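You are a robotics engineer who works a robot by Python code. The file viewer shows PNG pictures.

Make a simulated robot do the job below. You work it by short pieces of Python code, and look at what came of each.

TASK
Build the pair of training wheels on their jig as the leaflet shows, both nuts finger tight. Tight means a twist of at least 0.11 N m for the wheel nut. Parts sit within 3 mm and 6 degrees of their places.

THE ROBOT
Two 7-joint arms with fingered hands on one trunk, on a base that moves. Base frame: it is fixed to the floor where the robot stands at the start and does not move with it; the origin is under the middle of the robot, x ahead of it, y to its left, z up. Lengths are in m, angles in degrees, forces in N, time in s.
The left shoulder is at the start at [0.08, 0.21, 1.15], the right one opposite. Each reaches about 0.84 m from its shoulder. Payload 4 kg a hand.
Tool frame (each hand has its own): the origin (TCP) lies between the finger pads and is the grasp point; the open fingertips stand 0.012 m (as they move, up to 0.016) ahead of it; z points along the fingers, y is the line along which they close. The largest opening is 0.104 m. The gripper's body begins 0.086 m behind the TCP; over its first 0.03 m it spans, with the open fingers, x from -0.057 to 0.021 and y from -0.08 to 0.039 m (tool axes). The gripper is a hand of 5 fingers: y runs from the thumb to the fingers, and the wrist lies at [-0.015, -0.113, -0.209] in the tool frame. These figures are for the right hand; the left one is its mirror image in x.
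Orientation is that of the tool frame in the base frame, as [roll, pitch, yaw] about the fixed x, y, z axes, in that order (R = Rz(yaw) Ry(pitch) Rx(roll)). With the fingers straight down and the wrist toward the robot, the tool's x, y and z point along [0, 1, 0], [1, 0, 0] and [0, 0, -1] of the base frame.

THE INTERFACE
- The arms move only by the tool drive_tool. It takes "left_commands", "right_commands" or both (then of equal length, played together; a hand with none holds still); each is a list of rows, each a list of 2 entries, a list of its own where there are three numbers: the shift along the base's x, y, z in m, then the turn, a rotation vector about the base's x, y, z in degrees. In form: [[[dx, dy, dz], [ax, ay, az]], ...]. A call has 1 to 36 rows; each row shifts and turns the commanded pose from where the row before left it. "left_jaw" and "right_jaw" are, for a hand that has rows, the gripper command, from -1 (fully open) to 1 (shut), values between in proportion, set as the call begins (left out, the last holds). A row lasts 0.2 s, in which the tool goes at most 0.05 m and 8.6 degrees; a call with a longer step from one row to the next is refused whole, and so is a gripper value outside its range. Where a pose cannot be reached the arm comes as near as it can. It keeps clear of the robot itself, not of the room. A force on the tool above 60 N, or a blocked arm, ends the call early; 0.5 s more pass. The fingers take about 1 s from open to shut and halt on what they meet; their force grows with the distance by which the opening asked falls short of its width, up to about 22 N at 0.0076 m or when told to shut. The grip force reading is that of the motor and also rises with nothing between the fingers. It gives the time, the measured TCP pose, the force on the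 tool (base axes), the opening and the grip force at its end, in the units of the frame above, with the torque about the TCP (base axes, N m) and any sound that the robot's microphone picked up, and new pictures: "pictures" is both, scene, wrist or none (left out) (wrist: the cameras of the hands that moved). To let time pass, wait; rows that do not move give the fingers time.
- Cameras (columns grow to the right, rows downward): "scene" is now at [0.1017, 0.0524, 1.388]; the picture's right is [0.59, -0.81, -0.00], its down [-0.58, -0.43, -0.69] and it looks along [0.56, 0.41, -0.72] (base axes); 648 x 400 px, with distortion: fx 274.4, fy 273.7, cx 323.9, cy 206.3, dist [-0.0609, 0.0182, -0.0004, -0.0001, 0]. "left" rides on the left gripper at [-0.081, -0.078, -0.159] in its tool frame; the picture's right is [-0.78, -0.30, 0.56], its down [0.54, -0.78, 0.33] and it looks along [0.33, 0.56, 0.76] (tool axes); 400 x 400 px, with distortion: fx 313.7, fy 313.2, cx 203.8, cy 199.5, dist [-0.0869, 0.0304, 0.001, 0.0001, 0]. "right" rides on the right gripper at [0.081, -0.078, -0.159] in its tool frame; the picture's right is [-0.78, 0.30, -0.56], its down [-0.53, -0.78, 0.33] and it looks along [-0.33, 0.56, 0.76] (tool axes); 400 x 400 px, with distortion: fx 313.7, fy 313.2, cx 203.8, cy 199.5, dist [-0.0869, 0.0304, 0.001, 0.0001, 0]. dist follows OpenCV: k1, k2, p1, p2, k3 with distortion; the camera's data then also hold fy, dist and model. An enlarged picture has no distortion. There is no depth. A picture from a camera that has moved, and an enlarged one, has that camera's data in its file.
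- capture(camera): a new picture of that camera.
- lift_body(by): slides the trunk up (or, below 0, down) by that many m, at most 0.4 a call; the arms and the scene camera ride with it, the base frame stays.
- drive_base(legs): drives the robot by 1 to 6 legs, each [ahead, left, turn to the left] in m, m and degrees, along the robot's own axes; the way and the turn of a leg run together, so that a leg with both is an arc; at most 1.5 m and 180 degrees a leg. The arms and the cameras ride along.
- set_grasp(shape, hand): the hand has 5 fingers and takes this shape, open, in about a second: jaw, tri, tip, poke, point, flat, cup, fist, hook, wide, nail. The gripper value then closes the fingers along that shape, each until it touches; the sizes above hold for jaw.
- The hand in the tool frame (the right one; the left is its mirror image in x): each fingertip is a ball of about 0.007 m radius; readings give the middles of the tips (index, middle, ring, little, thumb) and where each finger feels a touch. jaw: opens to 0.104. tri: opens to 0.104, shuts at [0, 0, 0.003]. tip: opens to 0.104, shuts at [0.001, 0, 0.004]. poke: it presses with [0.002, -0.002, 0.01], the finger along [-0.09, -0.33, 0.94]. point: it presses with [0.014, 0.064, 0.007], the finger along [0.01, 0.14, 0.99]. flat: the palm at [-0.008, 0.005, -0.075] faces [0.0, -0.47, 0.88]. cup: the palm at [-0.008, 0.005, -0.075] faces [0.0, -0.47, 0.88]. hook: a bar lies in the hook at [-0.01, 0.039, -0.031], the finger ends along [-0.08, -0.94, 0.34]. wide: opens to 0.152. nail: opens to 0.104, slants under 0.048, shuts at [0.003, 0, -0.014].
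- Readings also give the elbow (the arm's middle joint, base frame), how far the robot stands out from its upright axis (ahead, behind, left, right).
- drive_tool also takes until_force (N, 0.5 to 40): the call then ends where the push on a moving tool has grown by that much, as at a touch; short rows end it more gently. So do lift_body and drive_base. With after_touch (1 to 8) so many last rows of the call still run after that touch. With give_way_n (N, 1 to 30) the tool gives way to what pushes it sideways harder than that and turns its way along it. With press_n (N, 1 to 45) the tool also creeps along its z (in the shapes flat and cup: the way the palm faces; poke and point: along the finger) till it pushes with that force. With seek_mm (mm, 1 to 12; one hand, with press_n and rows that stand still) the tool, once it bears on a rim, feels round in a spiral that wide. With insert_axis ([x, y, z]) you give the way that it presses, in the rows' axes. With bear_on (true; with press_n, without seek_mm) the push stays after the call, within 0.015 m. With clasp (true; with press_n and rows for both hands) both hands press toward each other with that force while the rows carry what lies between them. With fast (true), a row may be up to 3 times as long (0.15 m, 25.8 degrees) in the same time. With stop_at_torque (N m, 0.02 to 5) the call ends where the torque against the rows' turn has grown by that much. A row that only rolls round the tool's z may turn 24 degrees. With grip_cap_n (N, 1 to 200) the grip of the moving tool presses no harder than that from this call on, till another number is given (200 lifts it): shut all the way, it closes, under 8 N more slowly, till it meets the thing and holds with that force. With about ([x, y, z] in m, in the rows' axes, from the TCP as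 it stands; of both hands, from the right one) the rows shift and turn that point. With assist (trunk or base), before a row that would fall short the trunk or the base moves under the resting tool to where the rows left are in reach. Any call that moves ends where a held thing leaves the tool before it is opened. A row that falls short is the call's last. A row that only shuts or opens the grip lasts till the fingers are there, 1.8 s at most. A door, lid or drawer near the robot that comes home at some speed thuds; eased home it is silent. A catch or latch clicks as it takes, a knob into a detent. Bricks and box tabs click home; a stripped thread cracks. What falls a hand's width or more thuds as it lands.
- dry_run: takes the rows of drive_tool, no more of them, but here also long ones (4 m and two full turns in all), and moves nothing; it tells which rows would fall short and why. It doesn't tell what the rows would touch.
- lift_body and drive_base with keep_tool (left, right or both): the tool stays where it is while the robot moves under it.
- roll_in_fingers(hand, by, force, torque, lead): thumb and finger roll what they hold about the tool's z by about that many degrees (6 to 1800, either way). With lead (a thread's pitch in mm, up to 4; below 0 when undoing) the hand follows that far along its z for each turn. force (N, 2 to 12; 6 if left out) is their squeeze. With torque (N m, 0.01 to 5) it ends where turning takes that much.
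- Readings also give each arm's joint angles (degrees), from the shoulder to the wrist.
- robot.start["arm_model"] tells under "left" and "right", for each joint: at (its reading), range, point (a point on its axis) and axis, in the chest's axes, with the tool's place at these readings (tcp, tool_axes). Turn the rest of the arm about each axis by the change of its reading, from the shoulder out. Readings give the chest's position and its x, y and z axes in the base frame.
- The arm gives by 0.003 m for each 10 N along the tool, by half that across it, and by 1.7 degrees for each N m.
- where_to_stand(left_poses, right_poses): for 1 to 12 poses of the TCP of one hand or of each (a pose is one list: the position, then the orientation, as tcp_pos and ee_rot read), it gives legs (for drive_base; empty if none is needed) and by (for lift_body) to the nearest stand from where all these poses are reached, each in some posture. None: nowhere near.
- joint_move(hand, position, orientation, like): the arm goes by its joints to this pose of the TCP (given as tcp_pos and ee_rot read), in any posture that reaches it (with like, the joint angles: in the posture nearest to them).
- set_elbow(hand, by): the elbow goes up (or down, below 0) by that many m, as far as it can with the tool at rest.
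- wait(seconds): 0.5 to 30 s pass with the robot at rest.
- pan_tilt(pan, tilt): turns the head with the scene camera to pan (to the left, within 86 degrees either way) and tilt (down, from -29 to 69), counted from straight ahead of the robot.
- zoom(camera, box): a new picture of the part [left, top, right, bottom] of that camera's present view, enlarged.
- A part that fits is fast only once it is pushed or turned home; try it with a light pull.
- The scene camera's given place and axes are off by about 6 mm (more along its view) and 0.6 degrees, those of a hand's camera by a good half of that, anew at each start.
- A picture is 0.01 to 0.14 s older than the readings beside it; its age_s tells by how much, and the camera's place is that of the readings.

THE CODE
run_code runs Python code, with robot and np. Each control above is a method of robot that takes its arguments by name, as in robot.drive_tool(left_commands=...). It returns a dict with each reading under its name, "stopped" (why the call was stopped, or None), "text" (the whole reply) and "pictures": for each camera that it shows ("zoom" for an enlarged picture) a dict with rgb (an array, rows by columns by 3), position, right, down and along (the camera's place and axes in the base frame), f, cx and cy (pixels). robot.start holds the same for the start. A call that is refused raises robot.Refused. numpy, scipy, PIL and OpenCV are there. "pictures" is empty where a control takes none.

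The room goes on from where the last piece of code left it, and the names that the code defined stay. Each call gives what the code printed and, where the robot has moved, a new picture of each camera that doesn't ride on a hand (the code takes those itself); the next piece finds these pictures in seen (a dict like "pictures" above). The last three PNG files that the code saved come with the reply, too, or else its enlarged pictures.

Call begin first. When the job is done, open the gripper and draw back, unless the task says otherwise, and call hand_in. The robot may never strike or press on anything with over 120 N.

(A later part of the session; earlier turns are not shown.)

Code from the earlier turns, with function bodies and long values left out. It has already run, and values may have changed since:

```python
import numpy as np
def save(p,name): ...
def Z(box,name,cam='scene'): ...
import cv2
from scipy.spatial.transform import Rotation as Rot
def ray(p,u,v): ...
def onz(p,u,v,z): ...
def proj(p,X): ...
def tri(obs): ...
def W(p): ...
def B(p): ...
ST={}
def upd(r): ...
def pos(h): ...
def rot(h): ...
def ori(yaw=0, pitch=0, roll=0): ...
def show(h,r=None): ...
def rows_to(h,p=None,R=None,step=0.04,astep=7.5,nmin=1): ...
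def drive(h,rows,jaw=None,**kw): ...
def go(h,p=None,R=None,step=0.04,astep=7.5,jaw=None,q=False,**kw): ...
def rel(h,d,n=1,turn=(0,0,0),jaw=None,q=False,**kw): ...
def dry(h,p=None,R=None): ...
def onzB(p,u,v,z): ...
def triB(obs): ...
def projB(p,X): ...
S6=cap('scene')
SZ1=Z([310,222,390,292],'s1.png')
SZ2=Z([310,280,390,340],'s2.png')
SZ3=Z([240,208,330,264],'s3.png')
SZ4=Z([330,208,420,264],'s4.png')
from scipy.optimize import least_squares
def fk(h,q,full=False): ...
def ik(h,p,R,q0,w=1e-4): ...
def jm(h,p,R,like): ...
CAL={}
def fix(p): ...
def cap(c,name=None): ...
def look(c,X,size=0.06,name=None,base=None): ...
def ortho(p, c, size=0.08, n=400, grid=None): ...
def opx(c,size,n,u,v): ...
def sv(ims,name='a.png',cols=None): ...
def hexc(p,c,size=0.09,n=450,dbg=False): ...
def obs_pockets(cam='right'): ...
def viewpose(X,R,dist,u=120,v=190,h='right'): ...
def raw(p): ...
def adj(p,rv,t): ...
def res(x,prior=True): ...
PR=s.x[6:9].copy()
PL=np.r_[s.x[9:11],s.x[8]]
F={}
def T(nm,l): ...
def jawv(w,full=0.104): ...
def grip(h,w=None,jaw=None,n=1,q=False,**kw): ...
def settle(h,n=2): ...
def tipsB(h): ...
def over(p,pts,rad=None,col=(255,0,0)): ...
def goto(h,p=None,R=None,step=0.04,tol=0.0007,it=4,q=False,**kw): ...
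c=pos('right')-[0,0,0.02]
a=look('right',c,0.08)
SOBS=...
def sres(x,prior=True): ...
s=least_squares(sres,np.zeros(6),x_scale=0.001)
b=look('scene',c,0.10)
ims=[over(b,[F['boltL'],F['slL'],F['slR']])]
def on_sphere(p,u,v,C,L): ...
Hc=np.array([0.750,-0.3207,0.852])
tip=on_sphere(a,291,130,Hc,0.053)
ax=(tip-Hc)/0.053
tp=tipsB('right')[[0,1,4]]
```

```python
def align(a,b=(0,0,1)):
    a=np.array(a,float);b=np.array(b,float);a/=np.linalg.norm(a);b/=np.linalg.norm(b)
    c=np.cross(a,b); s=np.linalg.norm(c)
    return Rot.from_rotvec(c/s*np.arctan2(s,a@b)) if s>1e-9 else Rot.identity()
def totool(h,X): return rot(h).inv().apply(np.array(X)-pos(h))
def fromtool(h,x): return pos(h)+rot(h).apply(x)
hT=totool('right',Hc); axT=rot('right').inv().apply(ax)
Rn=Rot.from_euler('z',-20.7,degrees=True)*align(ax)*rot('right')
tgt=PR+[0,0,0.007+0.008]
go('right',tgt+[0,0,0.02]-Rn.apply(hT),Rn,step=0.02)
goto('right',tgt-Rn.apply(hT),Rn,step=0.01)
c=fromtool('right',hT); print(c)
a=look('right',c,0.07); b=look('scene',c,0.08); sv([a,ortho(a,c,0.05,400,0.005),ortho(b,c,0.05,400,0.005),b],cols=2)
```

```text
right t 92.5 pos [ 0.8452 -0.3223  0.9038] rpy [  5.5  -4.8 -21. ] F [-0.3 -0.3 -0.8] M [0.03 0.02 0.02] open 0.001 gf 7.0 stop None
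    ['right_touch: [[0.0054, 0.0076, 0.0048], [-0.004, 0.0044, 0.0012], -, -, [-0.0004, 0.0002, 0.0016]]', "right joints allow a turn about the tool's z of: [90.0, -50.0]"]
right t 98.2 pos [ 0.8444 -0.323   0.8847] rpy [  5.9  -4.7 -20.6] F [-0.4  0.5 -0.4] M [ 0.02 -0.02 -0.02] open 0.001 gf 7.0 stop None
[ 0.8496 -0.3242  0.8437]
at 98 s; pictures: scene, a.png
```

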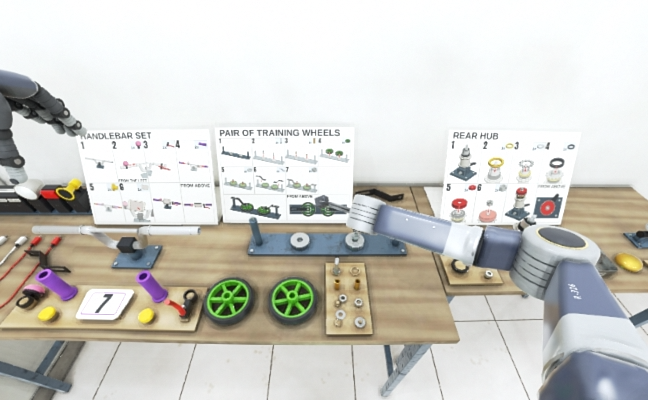

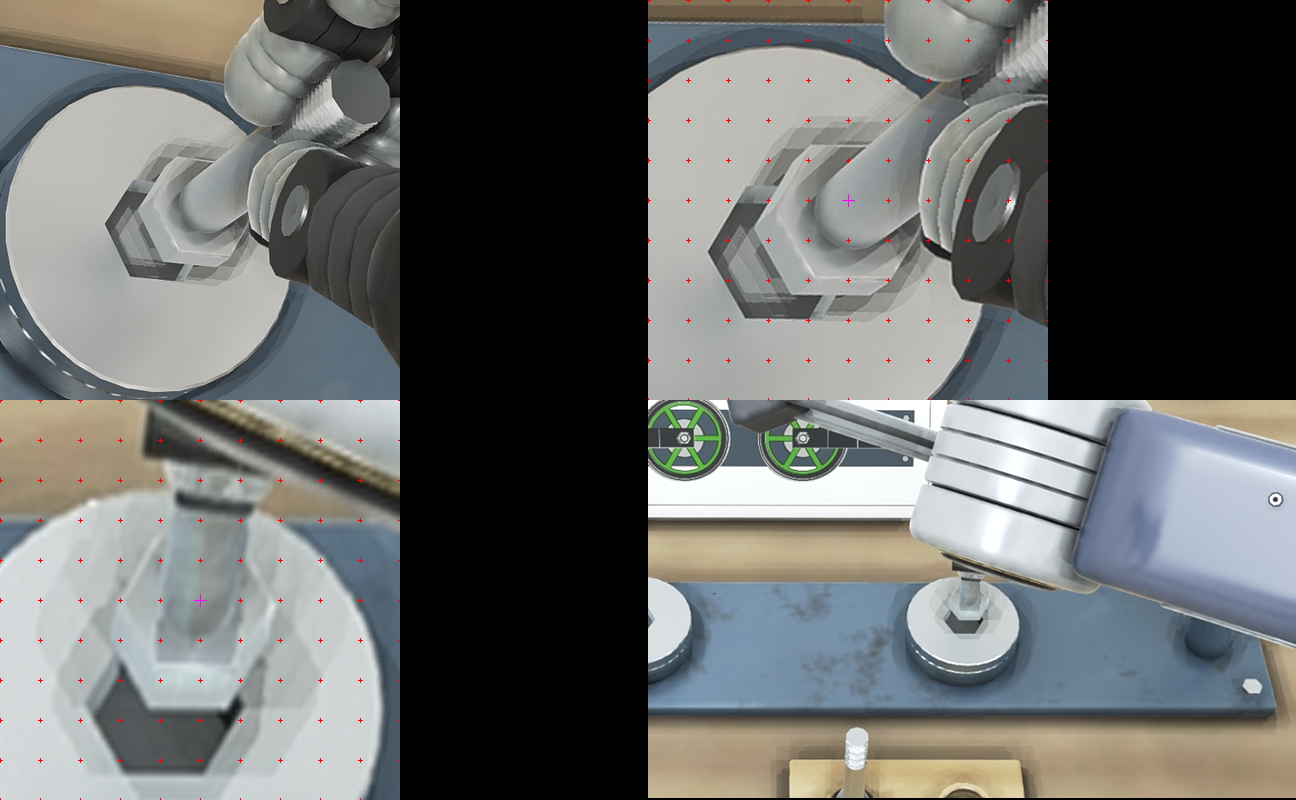

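```python
X=opx(c,0.05,400,60,253); uv=projB(a,X)[0]; print('left vertex',onzB(a,*uv,PR[2]),'expected',PR+[0,0.0105,0])
e=PR-fromtool('right',hT); e[2]=-0.007
rel('right',e,3); settle('right'); print(fromtool('right',hT))
r=rel('right',[0,0,-0.016],10,until_force=3); settle('right'); print(fromtool('right',hT))
c=fromtool('right',hT); a=look('right',c,0.07); b=look('scene',c,0.08); sv([a,b])
```

```text
left vertex [ 0.848  -0.3128  0.8274] expected [ 0.8489 -0.3125  0.8274]
right t 99.1 pos [ 0.8437 -0.3216  0.8778] rpy [  5.9  -4.7 -20.6] F [-0.5  0.7 -0.2] M [-0.02 -0.    0.01] open 0.001 gf 6.7 stop None
    ['right_touch: [[0.0052, 0.0072, 0.0043], [-0.0038, 0.0033, 0.0007], -, -, [-0.0016, 0.0001, 0.0022]]', "right joints allow a turn about the tool's z of: [90.0, -50.0]"]
[ 0.849  -0.3227  0.8368]
right t 101.2 pos [ 0.8431 -0.3202  0.8738] rpy [  5.9  -4.7 -20.6] F [ 0.5  0.3 -0.2] M [ 0.02  0.   -0.01] open 0.0002 gf 8.7 stop stopped in row 5 (right hand): the force on the tool changed by as much as was asked; the commanded pose now lies on the row's line, as far along as the tool got
    ['right_touch: [[0.0051, 0.0065, 0.0027], [-0.0047, 0.0044, 0.0018], -, -, [-0.0006, 0.0006, 0.0025]]', "right joints allow a turn about the tool's z of: [90.0, -50.0]", "stopped in row 5 (right hand): the force on the tool changed by as much as was asked; the commanded pose now lies on the row's line, as far along as the tool got"]
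[ 0.8483 -0.3213  0.8329]
at 102 s; pictures: scene, a.png
```

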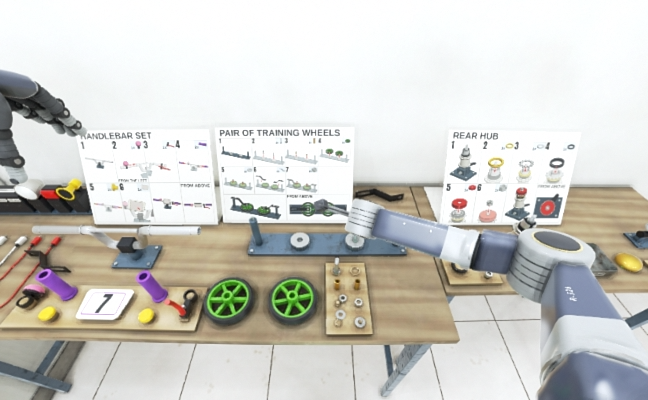

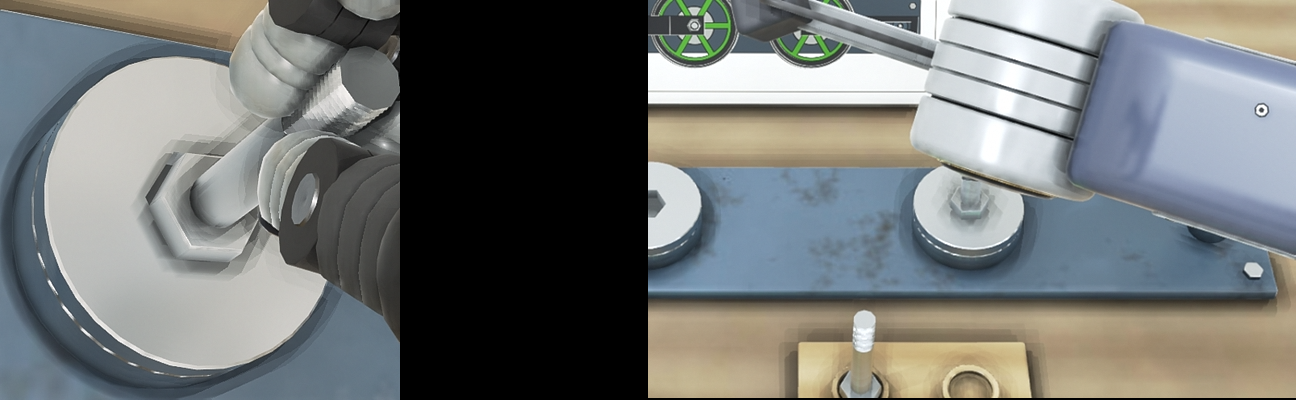

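```python
a=look('right',PR+[0,0,0.01],0.04); b=look('scene',PR,0.05); sv([cv2.resize(a['rgb'],None,fx=1.5,fy=1.5),ortho(a,PR,0.04,600),ortho(b,PR,0.04,600)])
print(ST['right_fingertips'], B(ST['right_ft_force']))
```

```text
[[0.0099, 0.0085, 0.0042], [-0.0094, 0.0014, 0.0018], [-0.0252, -0.0035, -0.066], [-0.037, -0.0063, -0.0711], [-0.0016, -0.0043, 0.0017]] [0.1332 0.0474 0.5   ]
at 102 s; pictures: a.png
```

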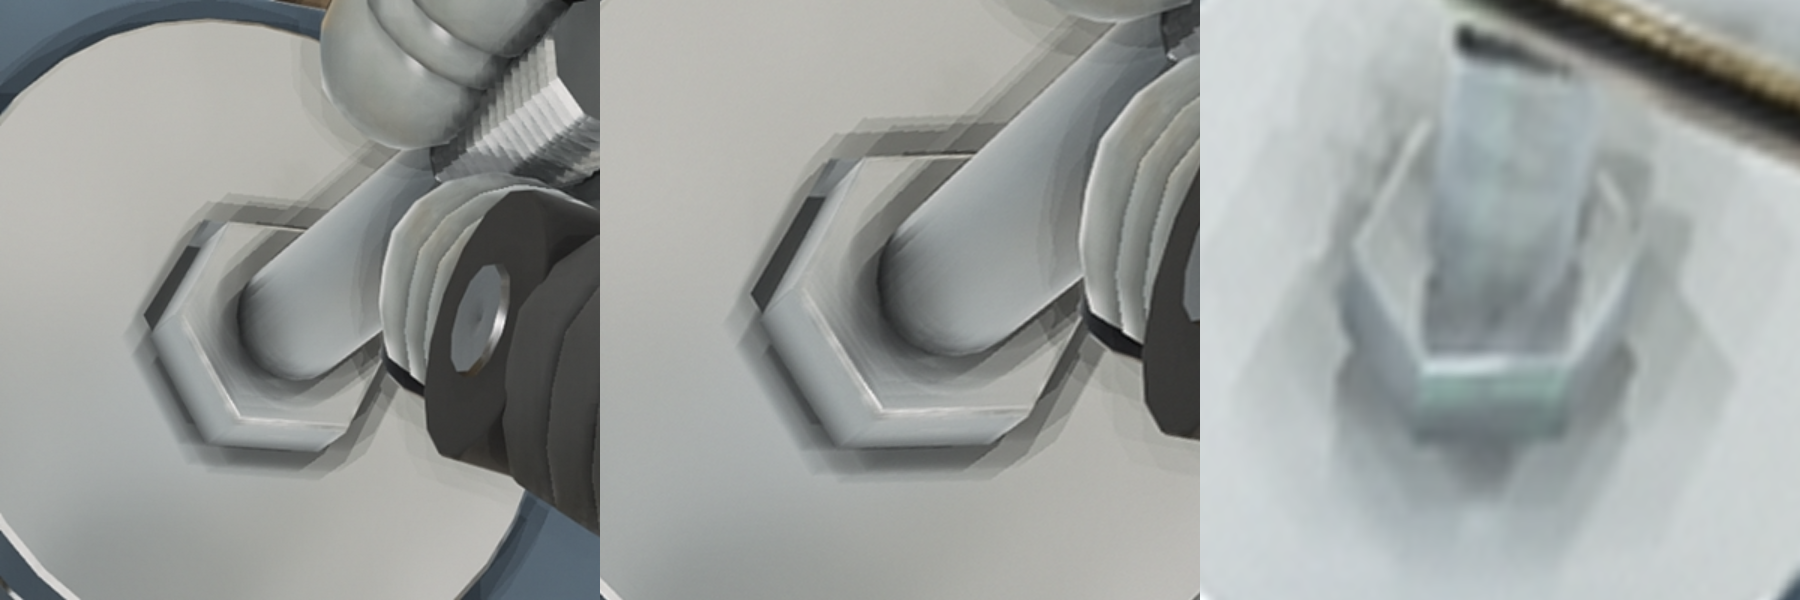

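```python
rel('right',[0.0,0,0.001],1,q=True); rel('right',[0.002,0,0.0],2,q=True); settle('right'); print(fromtool('right',hT))
a0=look('right',PR+[0,0,0.01],0.04)
r=rel('right',[0,0,-0.010],10,until_force=2.5); settle('right'); print(fromtool('right',hT))
a=look('right',PR+[0,0,0.01],0.04); b=look('scene',PR,0.05); sv([ortho(a0,PR,0.04,500),ortho(a,PR,0.04,500),ortho(b,PR,0.04,500)])
```

```text
[ 0.8499 -0.3229  0.8341]
right t 104.5 pos [ 0.8442 -0.3209  0.8745] rpy [  5.9  -4.7 -20.6] F [-0.4 -0.8  0.3] M [-0.03 -0.01 -0.01] open 0.0 gf 7.8 stop stopped in row 3 (right hand): the force on the tool changed by as much as was asked; the commanded pose now lies on the row's line, as far along as the tool got
    ['right_touch: [[0.0064, 0.006, 0.0044], [-0.004, 0.0035, 0.0008], -, -, [-0.0007, 0.0014, 0.002]]', "right joints allow a turn about the tool's z of: [90.0, -50.0]", "stopped in row 3 (right hand): the force on the tool changed by as much as was asked; the commanded pose now lies on the row's line, as far along as the tool got"]
[ 0.8494 -0.322   0.8338]
at 105 s; pictures: scene, a.png
```

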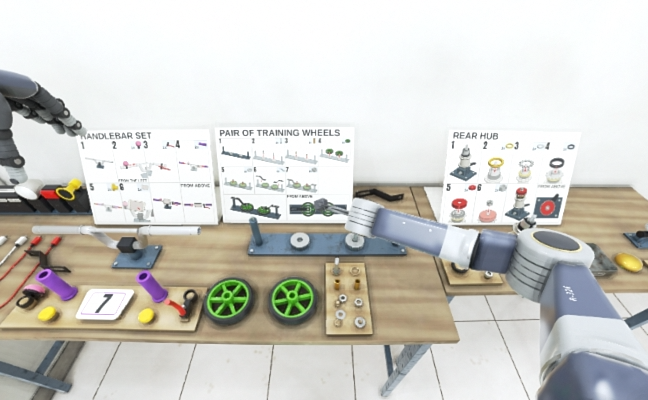

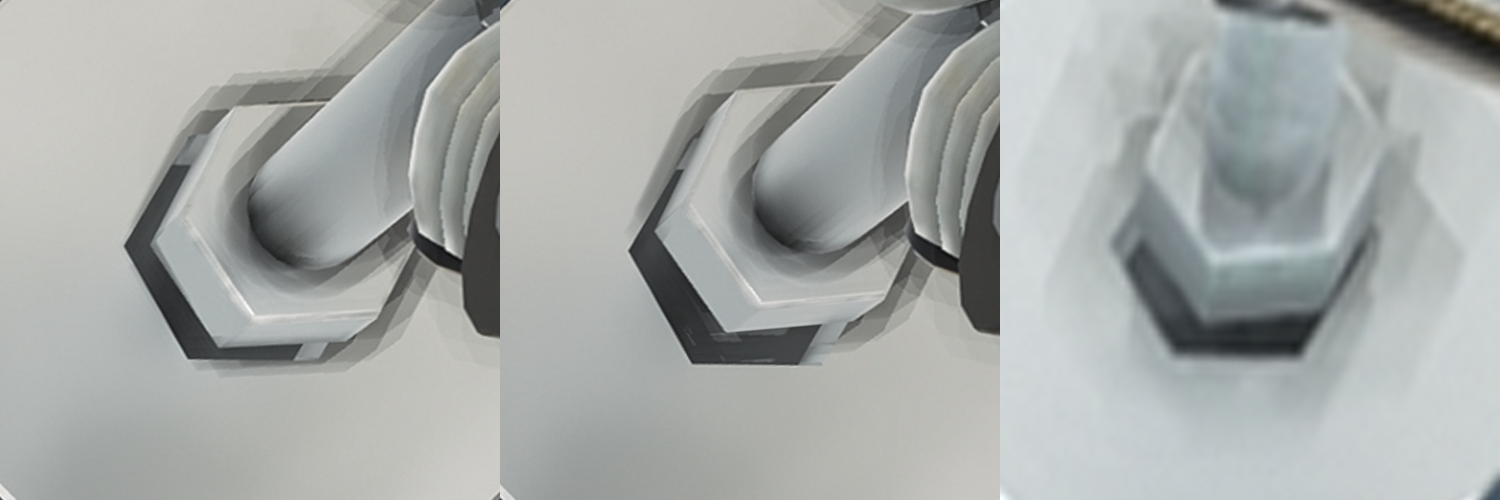

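```python
rel('right',[0,0,0.002],1,q=True); settle('right'); show('right'); print(ST['right_fingertips'])
a=look('right',PR+[0,0,0.01],0.04); b=look('scene',PR,0.05); a2=look('right',PR+[0,0,0.045],0.06); sv([ortho(a,PR,0.04,500),ortho(b,PR,0.04,500),a2])
```

```text
right t 106.2 pos [ 0.8452 -0.3216  0.876 ] rpy [  5.9  -4.7 -20.6] F [-0.6 -0.7  0. ] M [0.   0.   0.02] open 0.0 gf 6.9 stop None
[[0.0092, 0.0041, 0.0042], [-0.0087, 0.0009, 0.0028], [-0.0252, -0.0035, -0.066], [-0.037, -0.0063, -0.0711], [0.0003, -0.0022, 0.0024]]
at 106 s; pictures: scene, a.png
```

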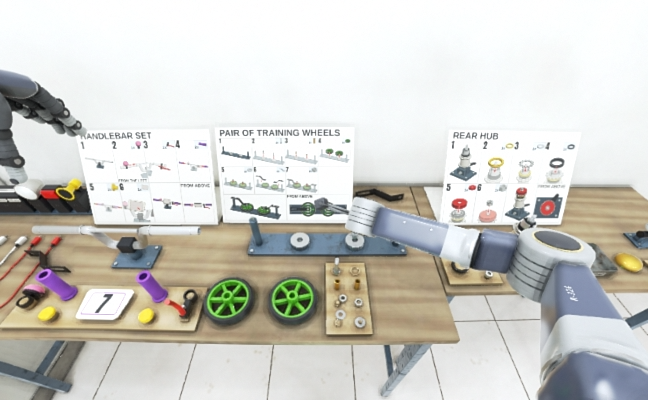

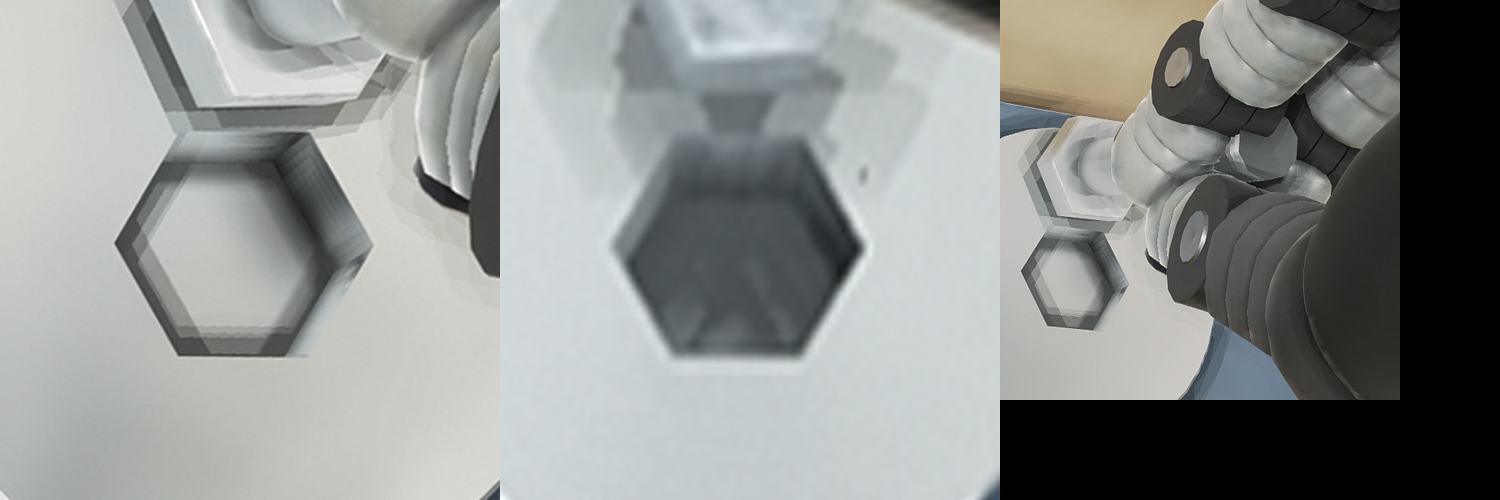

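```python
r=settle('right'); print([l for l in r['text'].split('\n') if l.startswith('right')])
c=PR+[0.015,0,0.015]
a=look('right',c,0.065); b=look('scene',c,0.05); sv([cv2.resize(a['rgb'],None,fx=2,fy=2,interpolation=cv2.INTER_CUBIC),cv2.resize(b['rgb'][:,124:524],None,fx=2,fy=2,interpolation=cv2.INTER_CUBIC)])
```

```text
['right_tcp_pos: [0.9015, 0.072, 0.876]', 'right_ee_rot: [175.3, -5.9, 95.3]', 'right_ft_force: [-0.2, -0.2, -0.7]', 'right_mean force: [-0.11, 0.13, -0.59]', 'right_moment: [0.03, 0.02, 0.04]', 'right_opening: 0.0', 'right_finger_force: 7.5', 'right_shape: tri', 'right_fingertips: [[0.0092, 0.0041, 0.0042], [-0.0087, 0.0009, 0.0028], [-0.0252, -0.0035, -0.066], [-0.037, -0.0063, -0.0711], [0.0003, -0.0022, 0.0024]]', 'right_touch: [[0.0063, 0.0075, -0.0017], [-0.004, 0.0058, -0.0005], -, -, [-0.0005, 0.0032, 0.0009]]', 'right_joint angles: [23.5, 69.9, -97.5, 75.0, 29.4, -66.6, 90.8]', 'right_elbow: [0.7412, -0.2747, 1.1307]']
at 107 s; pictures: scene, a.png
```

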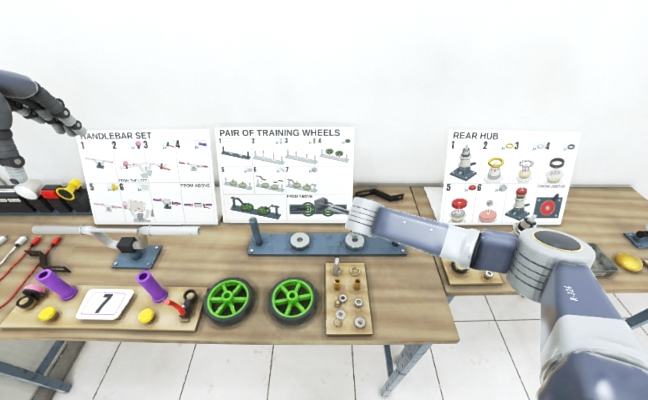

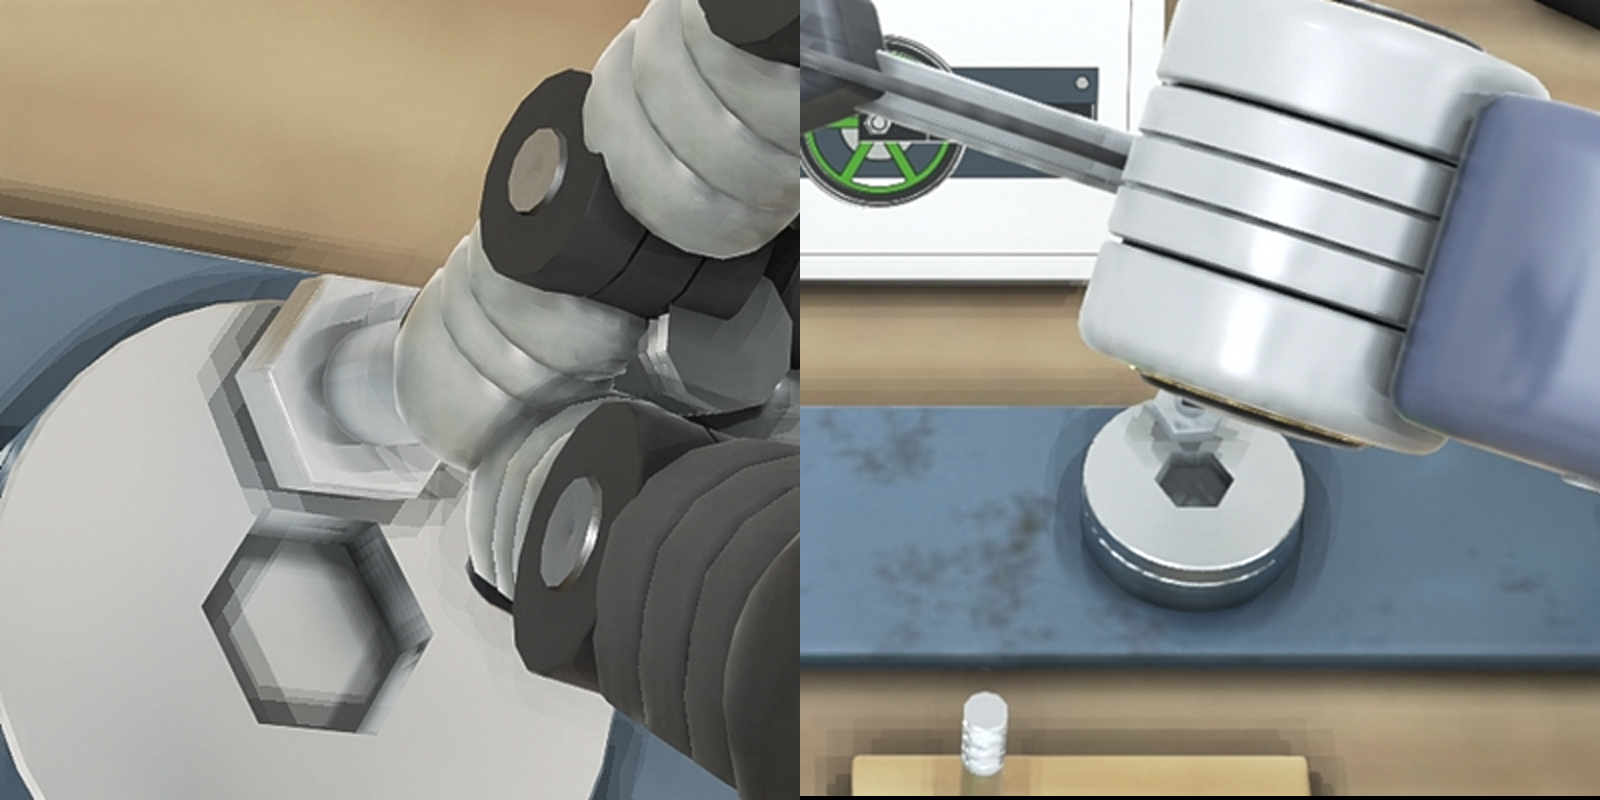

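```python
RH=0.0165/np.sqrt(3); HH=0.0068; BL=0.060
def boltpt(k,z): 
    if k is None: return np.array([0,0,z])
    a_=np.radians(90+60*k); return np.array([RH*np.cos(a_),RH*np.sin(a_),z])   # k=0 left,1 near-left,2 near-right,3 right,4 far-right,5 far-left
def fitbolt(obs,c0):
    def f(x):
        R=Rot.from_rotvec(x[3:]); out=[]
        for p,k,z,u,v in obs:
            o,d=ray(p,u,v); X=W(x[:3]+R.apply(boltpt(k,z))); e=X-o; e=e-d*(e@d); out+=[e@p['right'],e@p['down']]
        return np.array(out)*1000
    s=least_squares(f,np.r_[c0,0,0,0],x_scale=[.001]*3+[.02]*3); print('res',np.round(s.fun,2)); R=Rot.from_rotvec(s.x[3:])
    print('base',s.x[:3],'rotvec',R.as_rotvec(degrees=True)); return s.x[:3],R
def drawbolt(p,c,R,sc=2):
    im=cv2.resize(np.asarray(p['rgb']).astype(np.uint8),None,fx=sc,fy=sc,interpolation=cv2.INTER_CUBIC)
    def pl(P,cl=True):
        uv=(projB(p,c+R.apply(P))+0.5)*sc-0.5; cv2.polylines(im,[np.round(uv).astype(np.int32)],cl,(255,0,0),1)
    for z in (0,HH): pl(np.array([boltpt(k,z) for k in range(6)]))
    t=np.linspace(0,6.28,24)
    for z in (HH,BL): pl(np.stack([0.0048*np.cos(t),0.0048*np.sin(t),t*0+z],1))
    return im
ob=[(a,0,HH,269/2,371/2),(a,1,HH,322/2,478/2),(a,2,HH,420/2,483/2),(a,5,HH,322/2,277/2),(a,0,0,238/2,373/2),(a,5,0,297/2,281/2),(a,None,BL,728/2,345/2),(b,1,HH,124+377/2,419/2),(b,2,HH,124+415/2,417/2)]
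bc,bRot=fitbolt(ob,PR+[0.02,0,0.003])
sv([drawbolt(a,bc,bRot),drawbolt(b,bc,bRot)[:,248:1048]])
axx=bRot.apply([0,0,1])
for t in tipsB('right')[[0,1,4]]: v=t-bc; print(np.linalg.norm(v-axx*(v@axx)),v@axx)
```

```text
res [ 0.1   0.11  0.19  0.05  1.05 -0.36  0.43 -0.59 -0.03  0.2  -0.25 -0.48  0.   -0.08 -0.45  1.02 -0.71  0.43]
base [ 0.8667 -0.3206  0.8371] rotvec [  0.0282 -17.7026   7.2718]
0.007523187897247816 0.038397124246261044
0.014295033004767943 0.04083874702968644
0.011056052069811282 0.04162652655897341
at 107 s; pictures: a.png
```

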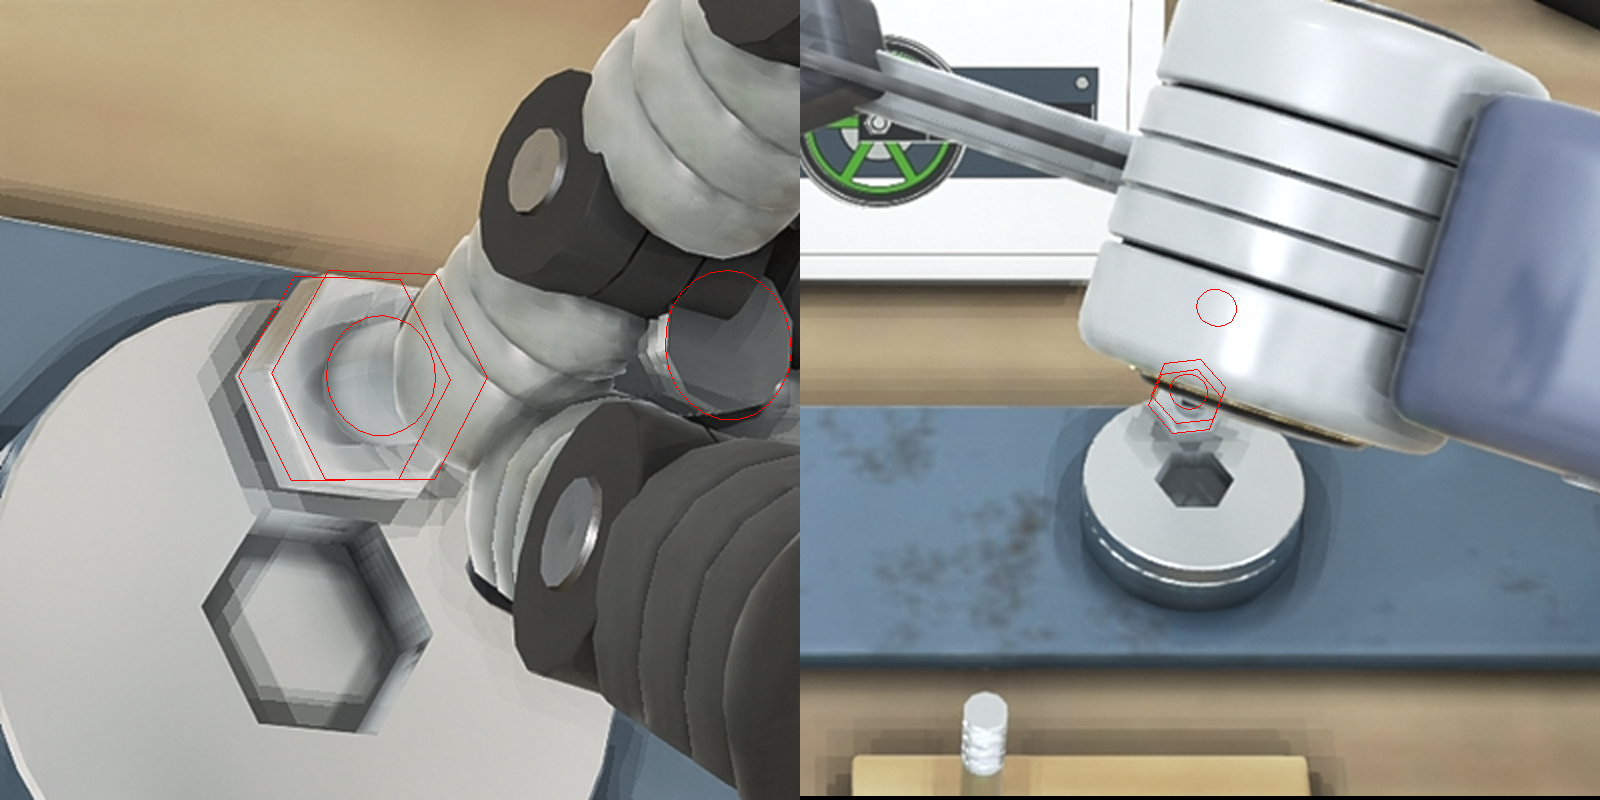

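```python
print('leaflet',onzB(fix(dict(raw(S6),cam='scene')),352,223,0.80))
o,d=ray(a,190,190); bc2=bc+B(d)*0.006; print(bc2)
bT=totool('right',bc2); bRT=rot('right').inv()*Rot.from_rotvec([0,-17.7,4],degrees=True)
rel('right',[0,0,0.008],4,q=True)
Rn=bRT.inv(); tgt=PR+[0,0,0.008]
go('right',tgt-Rn.apply(bT),Rn,step=0.003,astep=2); settle('right'); print(ST['right_fingertips'],ST.get('right_touch'))
c=fromtool('right',bT); print(c)
a=look('right',c+[0,0,0.02],0.065); b=look('scene',c+[0,0,0.02],0.05)
sv([drawbolt(a,c,rot('right')*bRT),drawbolt(b,c,rot('right')*bRT)[:,248:1048]])
```

```text
leaflet [ 0.9379 -0.3234  0.8   ]
[ 0.8689 -0.3229  0.8321]
right t 110.5 pos [ 0.843  -0.3207  0.884 ] rpy [ -1.   11.7 -25.1] F [ 0.  -0.4 -1.2] M [ 0.04  0.01 -0.04] open 0.0 gf 7.2 stop None
    ['right_touch: [[0.0062, 0.0065, -0.003], [-0.0034, 0.0064, -0.0005], -, -, [-0.0005, 0.003, 0.0009]]', "right joints allow a turn about the tool's z of: [50.0, -100.0]"]
[[0.008, 0.0028, 0.0036], [-0.0087, 0.0009, 0.0028], [-0.0252, -0.0035, -0.066], [-0.037, -0.0063, -0.0711], [0.0002, -0.0017, 0.0005]] [[0.0063, 0.0063, -0.0012], [-0.0042, 0.0067, -0.0012], None, None, [-0.0013, 0.0029, 0.0012]]
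[ 0.852  -0.3233  0.8348]
at 111 s; pictures: scene, a.png
```

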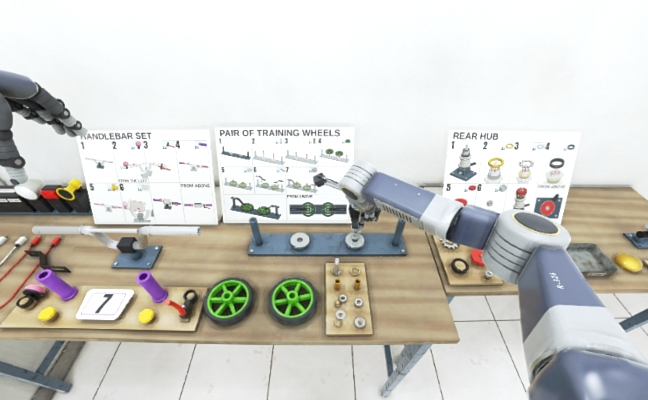

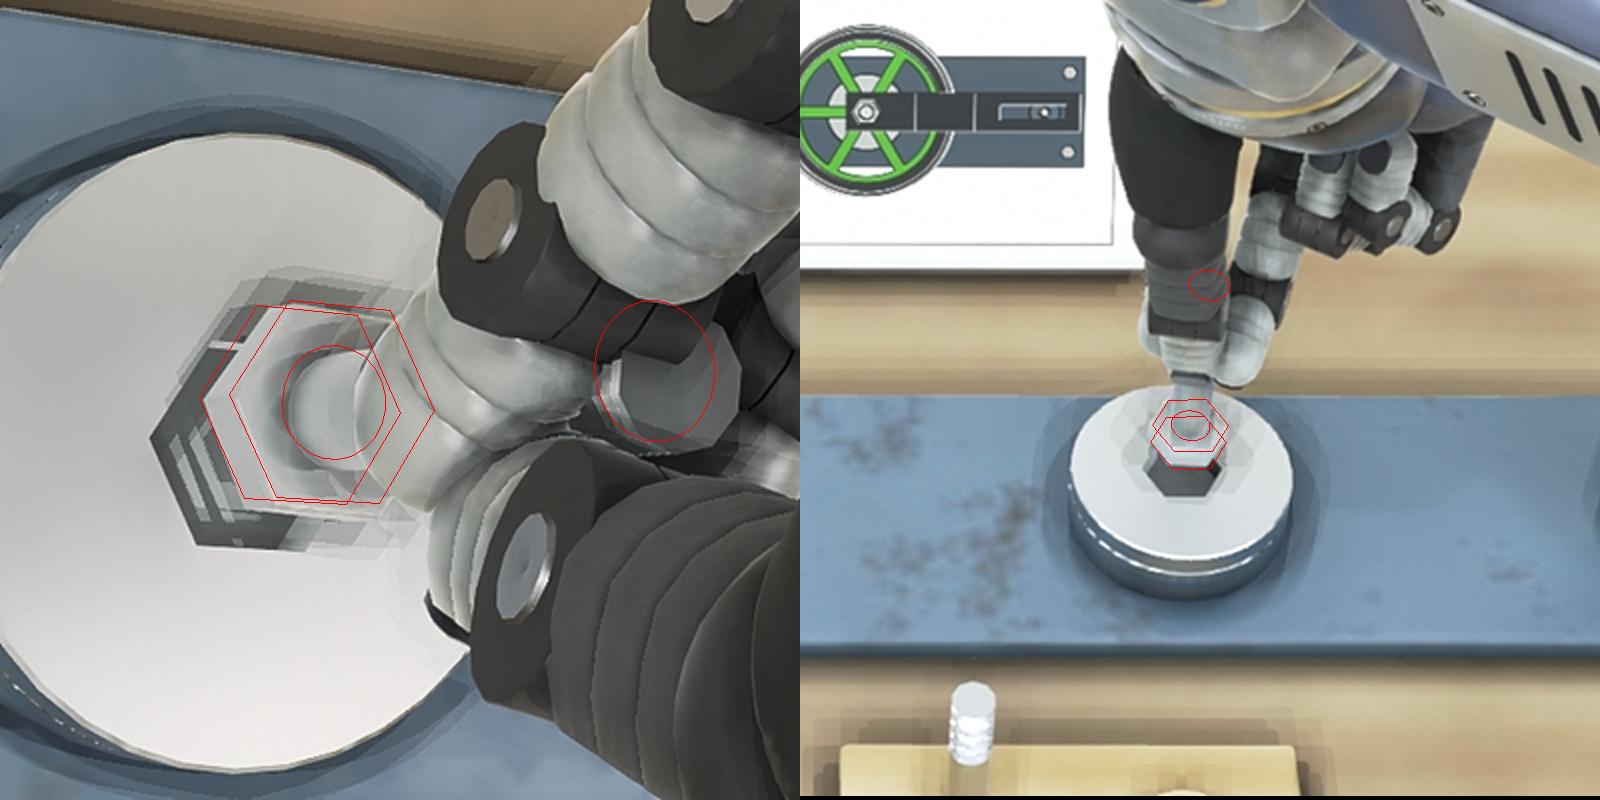

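```python
def chk(P):
    c=fromtool('right',bT); print('model base',c)
    a=look('right',P+[0,0,0.008],0.04); b=look('scene',P,0.05); sv([ortho(a,P,0.04,500),ortho(b,P,0.04,500)]); return a,b
goto('right',PR+[0.0003,0,0.002]-rot('right').apply(bT),step=0.002,it=2)
a,b=chk(PR)
```

```text
right t 114.6 pos [ 0.841  -0.3197  0.8794] rpy [ -1.1  11.7 -25.1] F [ 0.1  0.4 -0.7] M [ 0.02 -0.01  0.03] open 0.0 gf 6.7 stop None
model base [ 0.8499 -0.3223  0.8304]
at 115 s; pictures: scene, a.png
```

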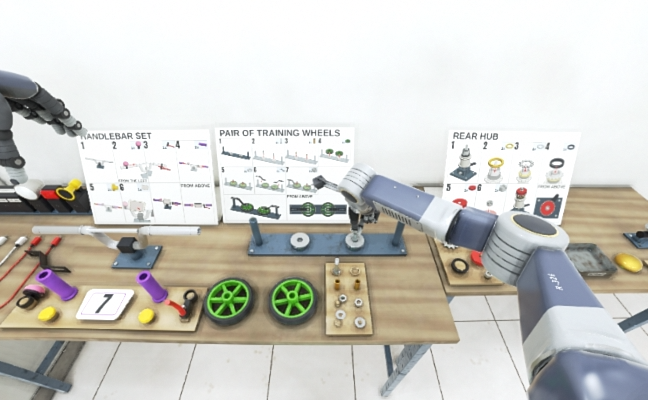

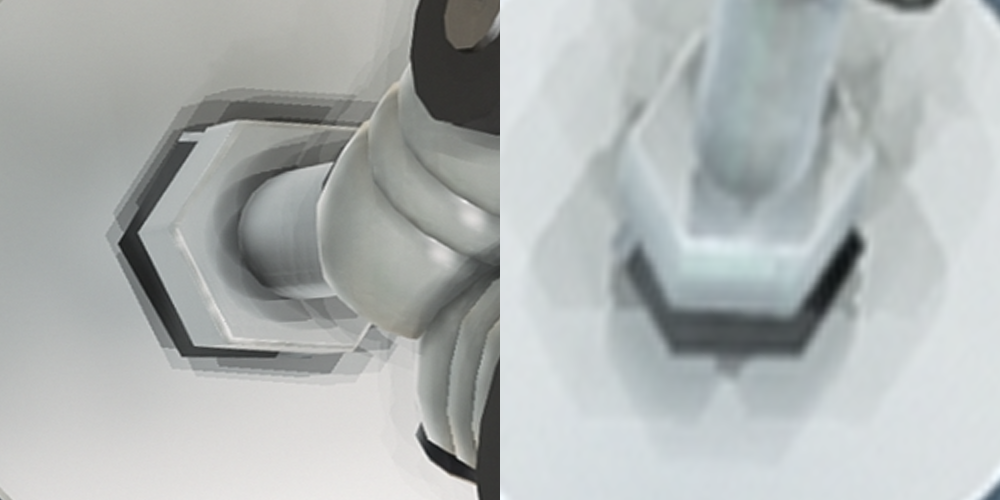

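```python
def Fm(h): return B(ST[h+'_mean force'])
def creep(h,xT,xy,zend,dz=0.001,fmax=1.5,g=0.6,nmax=25,tolxy=0.0006):
    settle(h); f0=Fm(h)
    for i in range(nmax):
        c=fromtool(h,xT); e=np.array(xy)-c[:2]; f=Fm(h)-f0
        print(i,c,np.round(f,1))
        if c[2]<=zend or f[2]>fmax or np.linalg.norm(f[:2])>3*fmax: break
        d=-dz if np.abs(e).max()<tolxy*1.5 else -dz*0.3
        rel(h,[*(e*g),d],1,q=True); settle(h)
creep('right',bT,[0.8496,-0.3231],0.8225)
a,b=chk(PR); print(ST['right_fingertips'])
```

```text
0 [ 0.8499 -0.3223  0.8304] [0. 0. 0.]
1 [ 0.8492 -0.3221  0.831 ] [-0.   0.2  0.2]
2 [ 0.8502 -0.3237  0.8296] [0.2 0.2 0.2]
3 [ 0.8492 -0.3235  0.828 ] [0.2 0.4 0. ]
4 [ 0.8488 -0.3223  0.8261] [-0.1 -0.1  0.1]
5 [ 0.8509 -0.3225  0.8244] [ 0.1  0.3 -0.1]
6 [ 0.8494 -0.3228  0.8249] [-0.2  0.6  0. ]
7 [ 0.8492 -0.323   0.8239] [0.1 0.2 0.7]
8 [ 0.8499 -0.3243  0.8235] [ 0.1  0.4 -0.2]
9 [ 0.8497 -0.3231  0.8234] [-0.1  0.4  0.2]
10 [ 0.8493 -0.3226  0.8217] [-0.1  0.5  0.3]
model base [ 0.8493 -0.3226  0.8217]
[[0.009, 0.0035, 0.0028], [-0.0087, 0.0009, 0.0028], [-0.0252, -0.0035, -0.066], [-0.037, -0.0063, -0.0711], [0.0002, -0.0017, 0.0005]]
at 126 s; pictures: scene, a.png
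```

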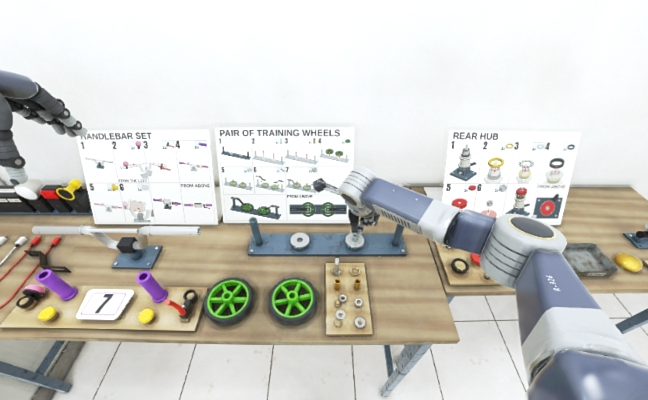

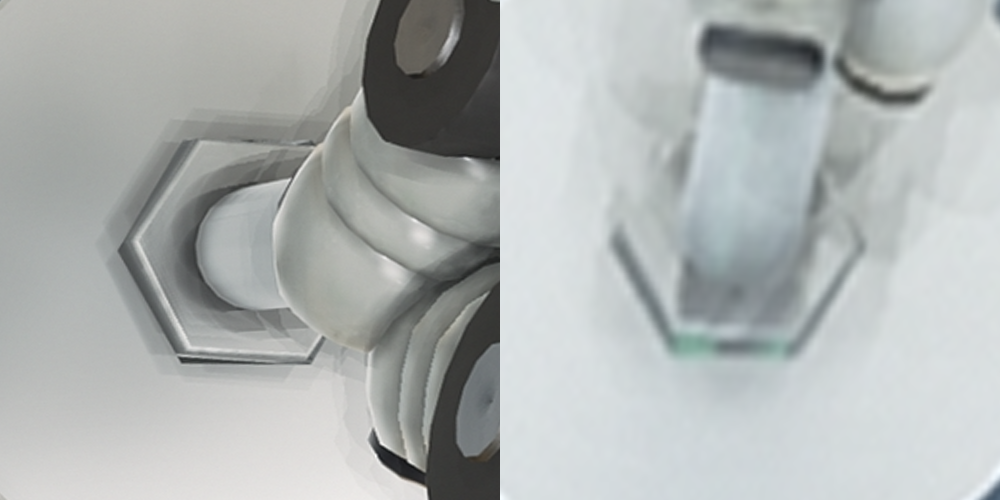

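```python
rel('right',[0,0,-0.0015],1,q=True); settle('right'); print(fromtool('right',bT),Fm('right'))
ims=[]
for w in (0.012,0.018):
    grip('right',w,n=2); ims.append(look('right',PR+[0,0,0.025],0.07))
sv(ims+[look('scene',PR+[0,0,0.02],0.06)])
```

```text
[ 0.8492 -0.3243  0.8203] [ 0.0866  0.5788 -0.48  ]
right t 128.0 pos [ 0.8407 -0.3214  0.8694] rpy [ -1.   11.6 -25.2] F [-0.6  0.9  1.6] M [ 0.02 -0.08  0.03] open 0.0136 gf 0.1 stop None
    ['left_mean force: [0.21, 0.06, 0.14]', 'right_mean force: [-0.51, 0.61, 1.75]', 'right_touch: [[0.0052, 0.0175, 0.0086], [-0.0043, 0.0199, 0.0003], -, -, -]', "right joints allow a turn about the tool's z of: [50.0, -100.0]"]
   tips [[0.0087, 0.0143, 0.0046], [-0.0091, 0.0154, 0.0045], [-0.0247, -0.0074, -0.0553], [-0.0366, -0.0082, -0.062], [-0.0001, -0.0137, 0.0031]]
right t 128.8 pos [ 0.8409 -0.3195  0.8701] rpy [ -1.   11.6 -25.1] F [-1.1  1.3  1.3] M [ 0.08 -0.07  0.01] open 0.0189 gf 0.2 stop None
    ['left_mean force: [0.03, -0.1, 0.07]', 'right_mean force: [-0.58, 1.93, 1.9]', 'right_touch: [[0.0052, 0.0194, 0.0088], [-0.0045, 0.0207, -0.0003], -, -, -]', "right joints allow a turn about the tool's z of: [50.0, -100.0]"]
   tips [[0.009, 0.0171, 0.004], [-0.0093, 0.0168, 0.0041], [-0.0247, -0.0074, -0.0553], [-0.0366, -0.0082, -0.062], [-0.0003, -0.0172, 0.0032]]
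at 129 s; pictures: scene, a.png
```

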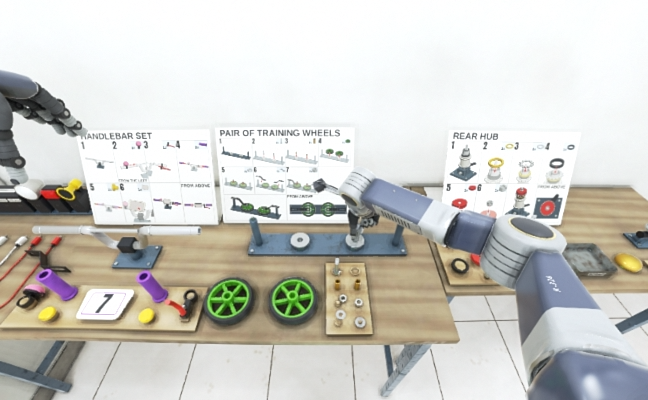

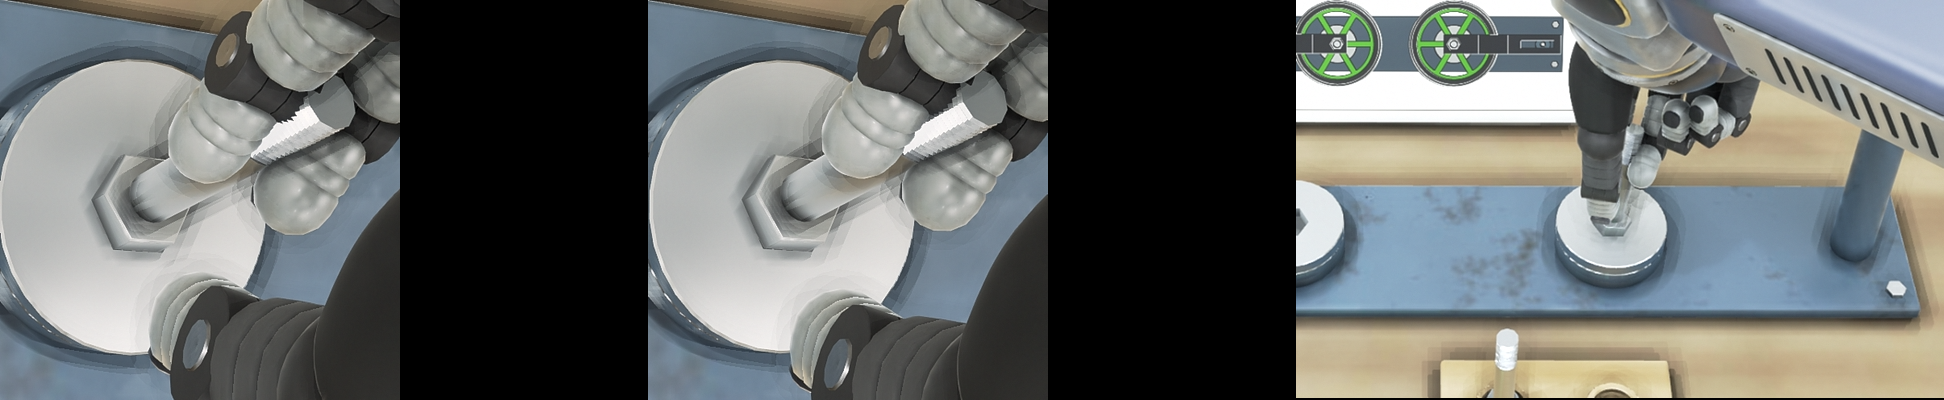

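```python
ty=rot('right').apply([0,1,0]); ty[2]=0; ty/=np.linalg.norm(ty)
def st(h='right'):
    settle(h); print(pos(h),'F',np.round(Fm(h),1),'touch',ST.get(h+'_touch'))
def upd(r):
    for k in ('left_touch','right_touch'): ST.pop(k,None)
    for k,v in r.items():
        if k not in('pictures',): ST[k]=v
    return r
ims=[]
for i in range(3):
    rel('right',-ty*0.0035+[0,0.0005,-0.0005],2,q=True); st(); ims.append(look('right',PR+[0,0,0.025],0.07))
sv(ims+[look('scene',PR+[0,0,0.02],0.06)['rgb'][:,124:524]])
```

```text
[ 0.8377 -0.3189  0.8699] F [1.4 1.8 2.2] touch [[0.0049, 0.0214, 0.0084], [-0.0041, 0.0207, -0.0002], None, None, None]
[ 0.8343 -0.3165  0.8701] F [1.  1.2 1.5] touch [[0.0059, 0.0213, 0.0072], [-0.0037, 0.0201, 0.0009], None, None, None]
[ 0.8304 -0.3147  0.8699] F [0.3 0.1 1.8] touch [[0.0059, 0.0216, 0.004], [-0.0037, 0.0213, 0.0006], None, None, None]
at 133 s; pictures: scene, a.png
```

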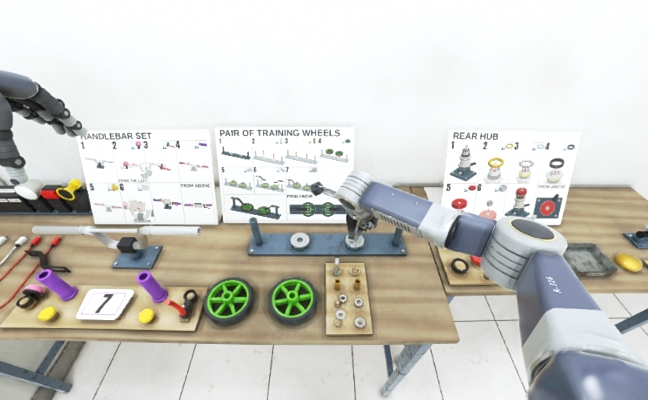

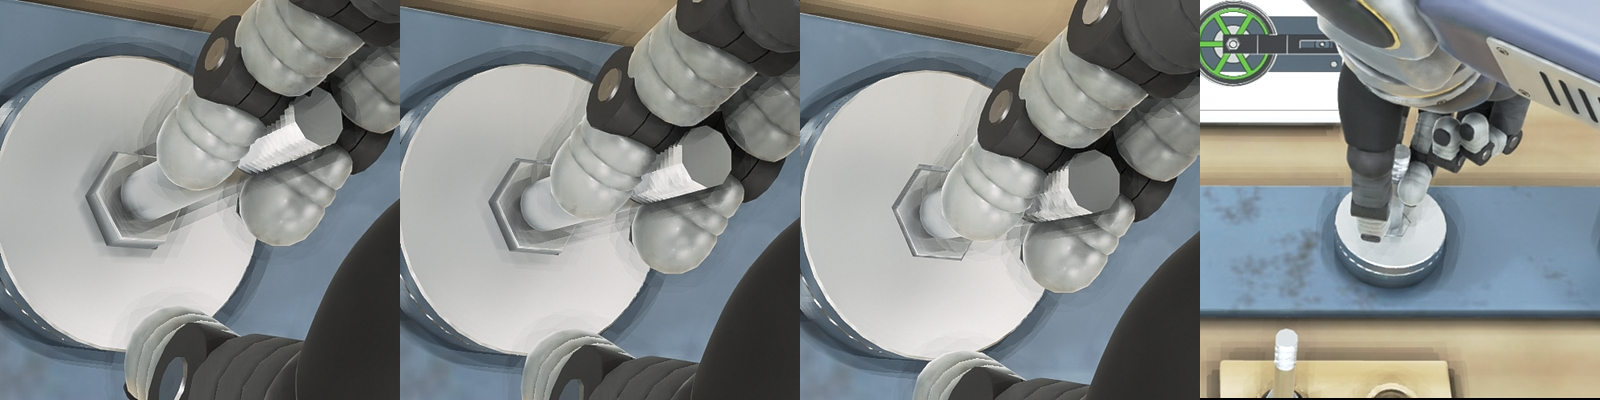

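```python
ims=[]
for i in range(4):
    r=rel('right',ty*(0.001 if i==0 else 0.002)+[0,0,-0.004],3,q=True,until_force=15); st(); ims.append(look('right',PR+[0,0,0.025],0.07))
    if r['stopped']: print('stop'); break
sv(ims)
```

```text
[ 0.8315 -0.3151  0.8673] F [-0.4 -0.4  6.4] touch [[0.0069, 0.0214, 0.0037], [-0.004, 0.0195, 0.0011], None, None, None]
[ 0.8326 -0.3158  0.8616] F [-0.9  1.2  4.7] touch [[0.0054, 0.0218, 0.0029], [-0.0041, 0.0211, 0.0019], None, None, None]
[ 0.8344 -0.317   0.8597] F [-1.7  1.7  7.3] touch [[0.0047, 0.0201, 0.004], [-0.0038, 0.0193, 0.0028], None, None, None]
[ 0.8363 -0.3175  0.8571] F [-1.7  2.1  7.4] touch [[0.0065, 0.02, 0.0055], [-0.0037, 0.0194, 0.005], None, None, None]
at 139 s; pictures: scene, a.png
```

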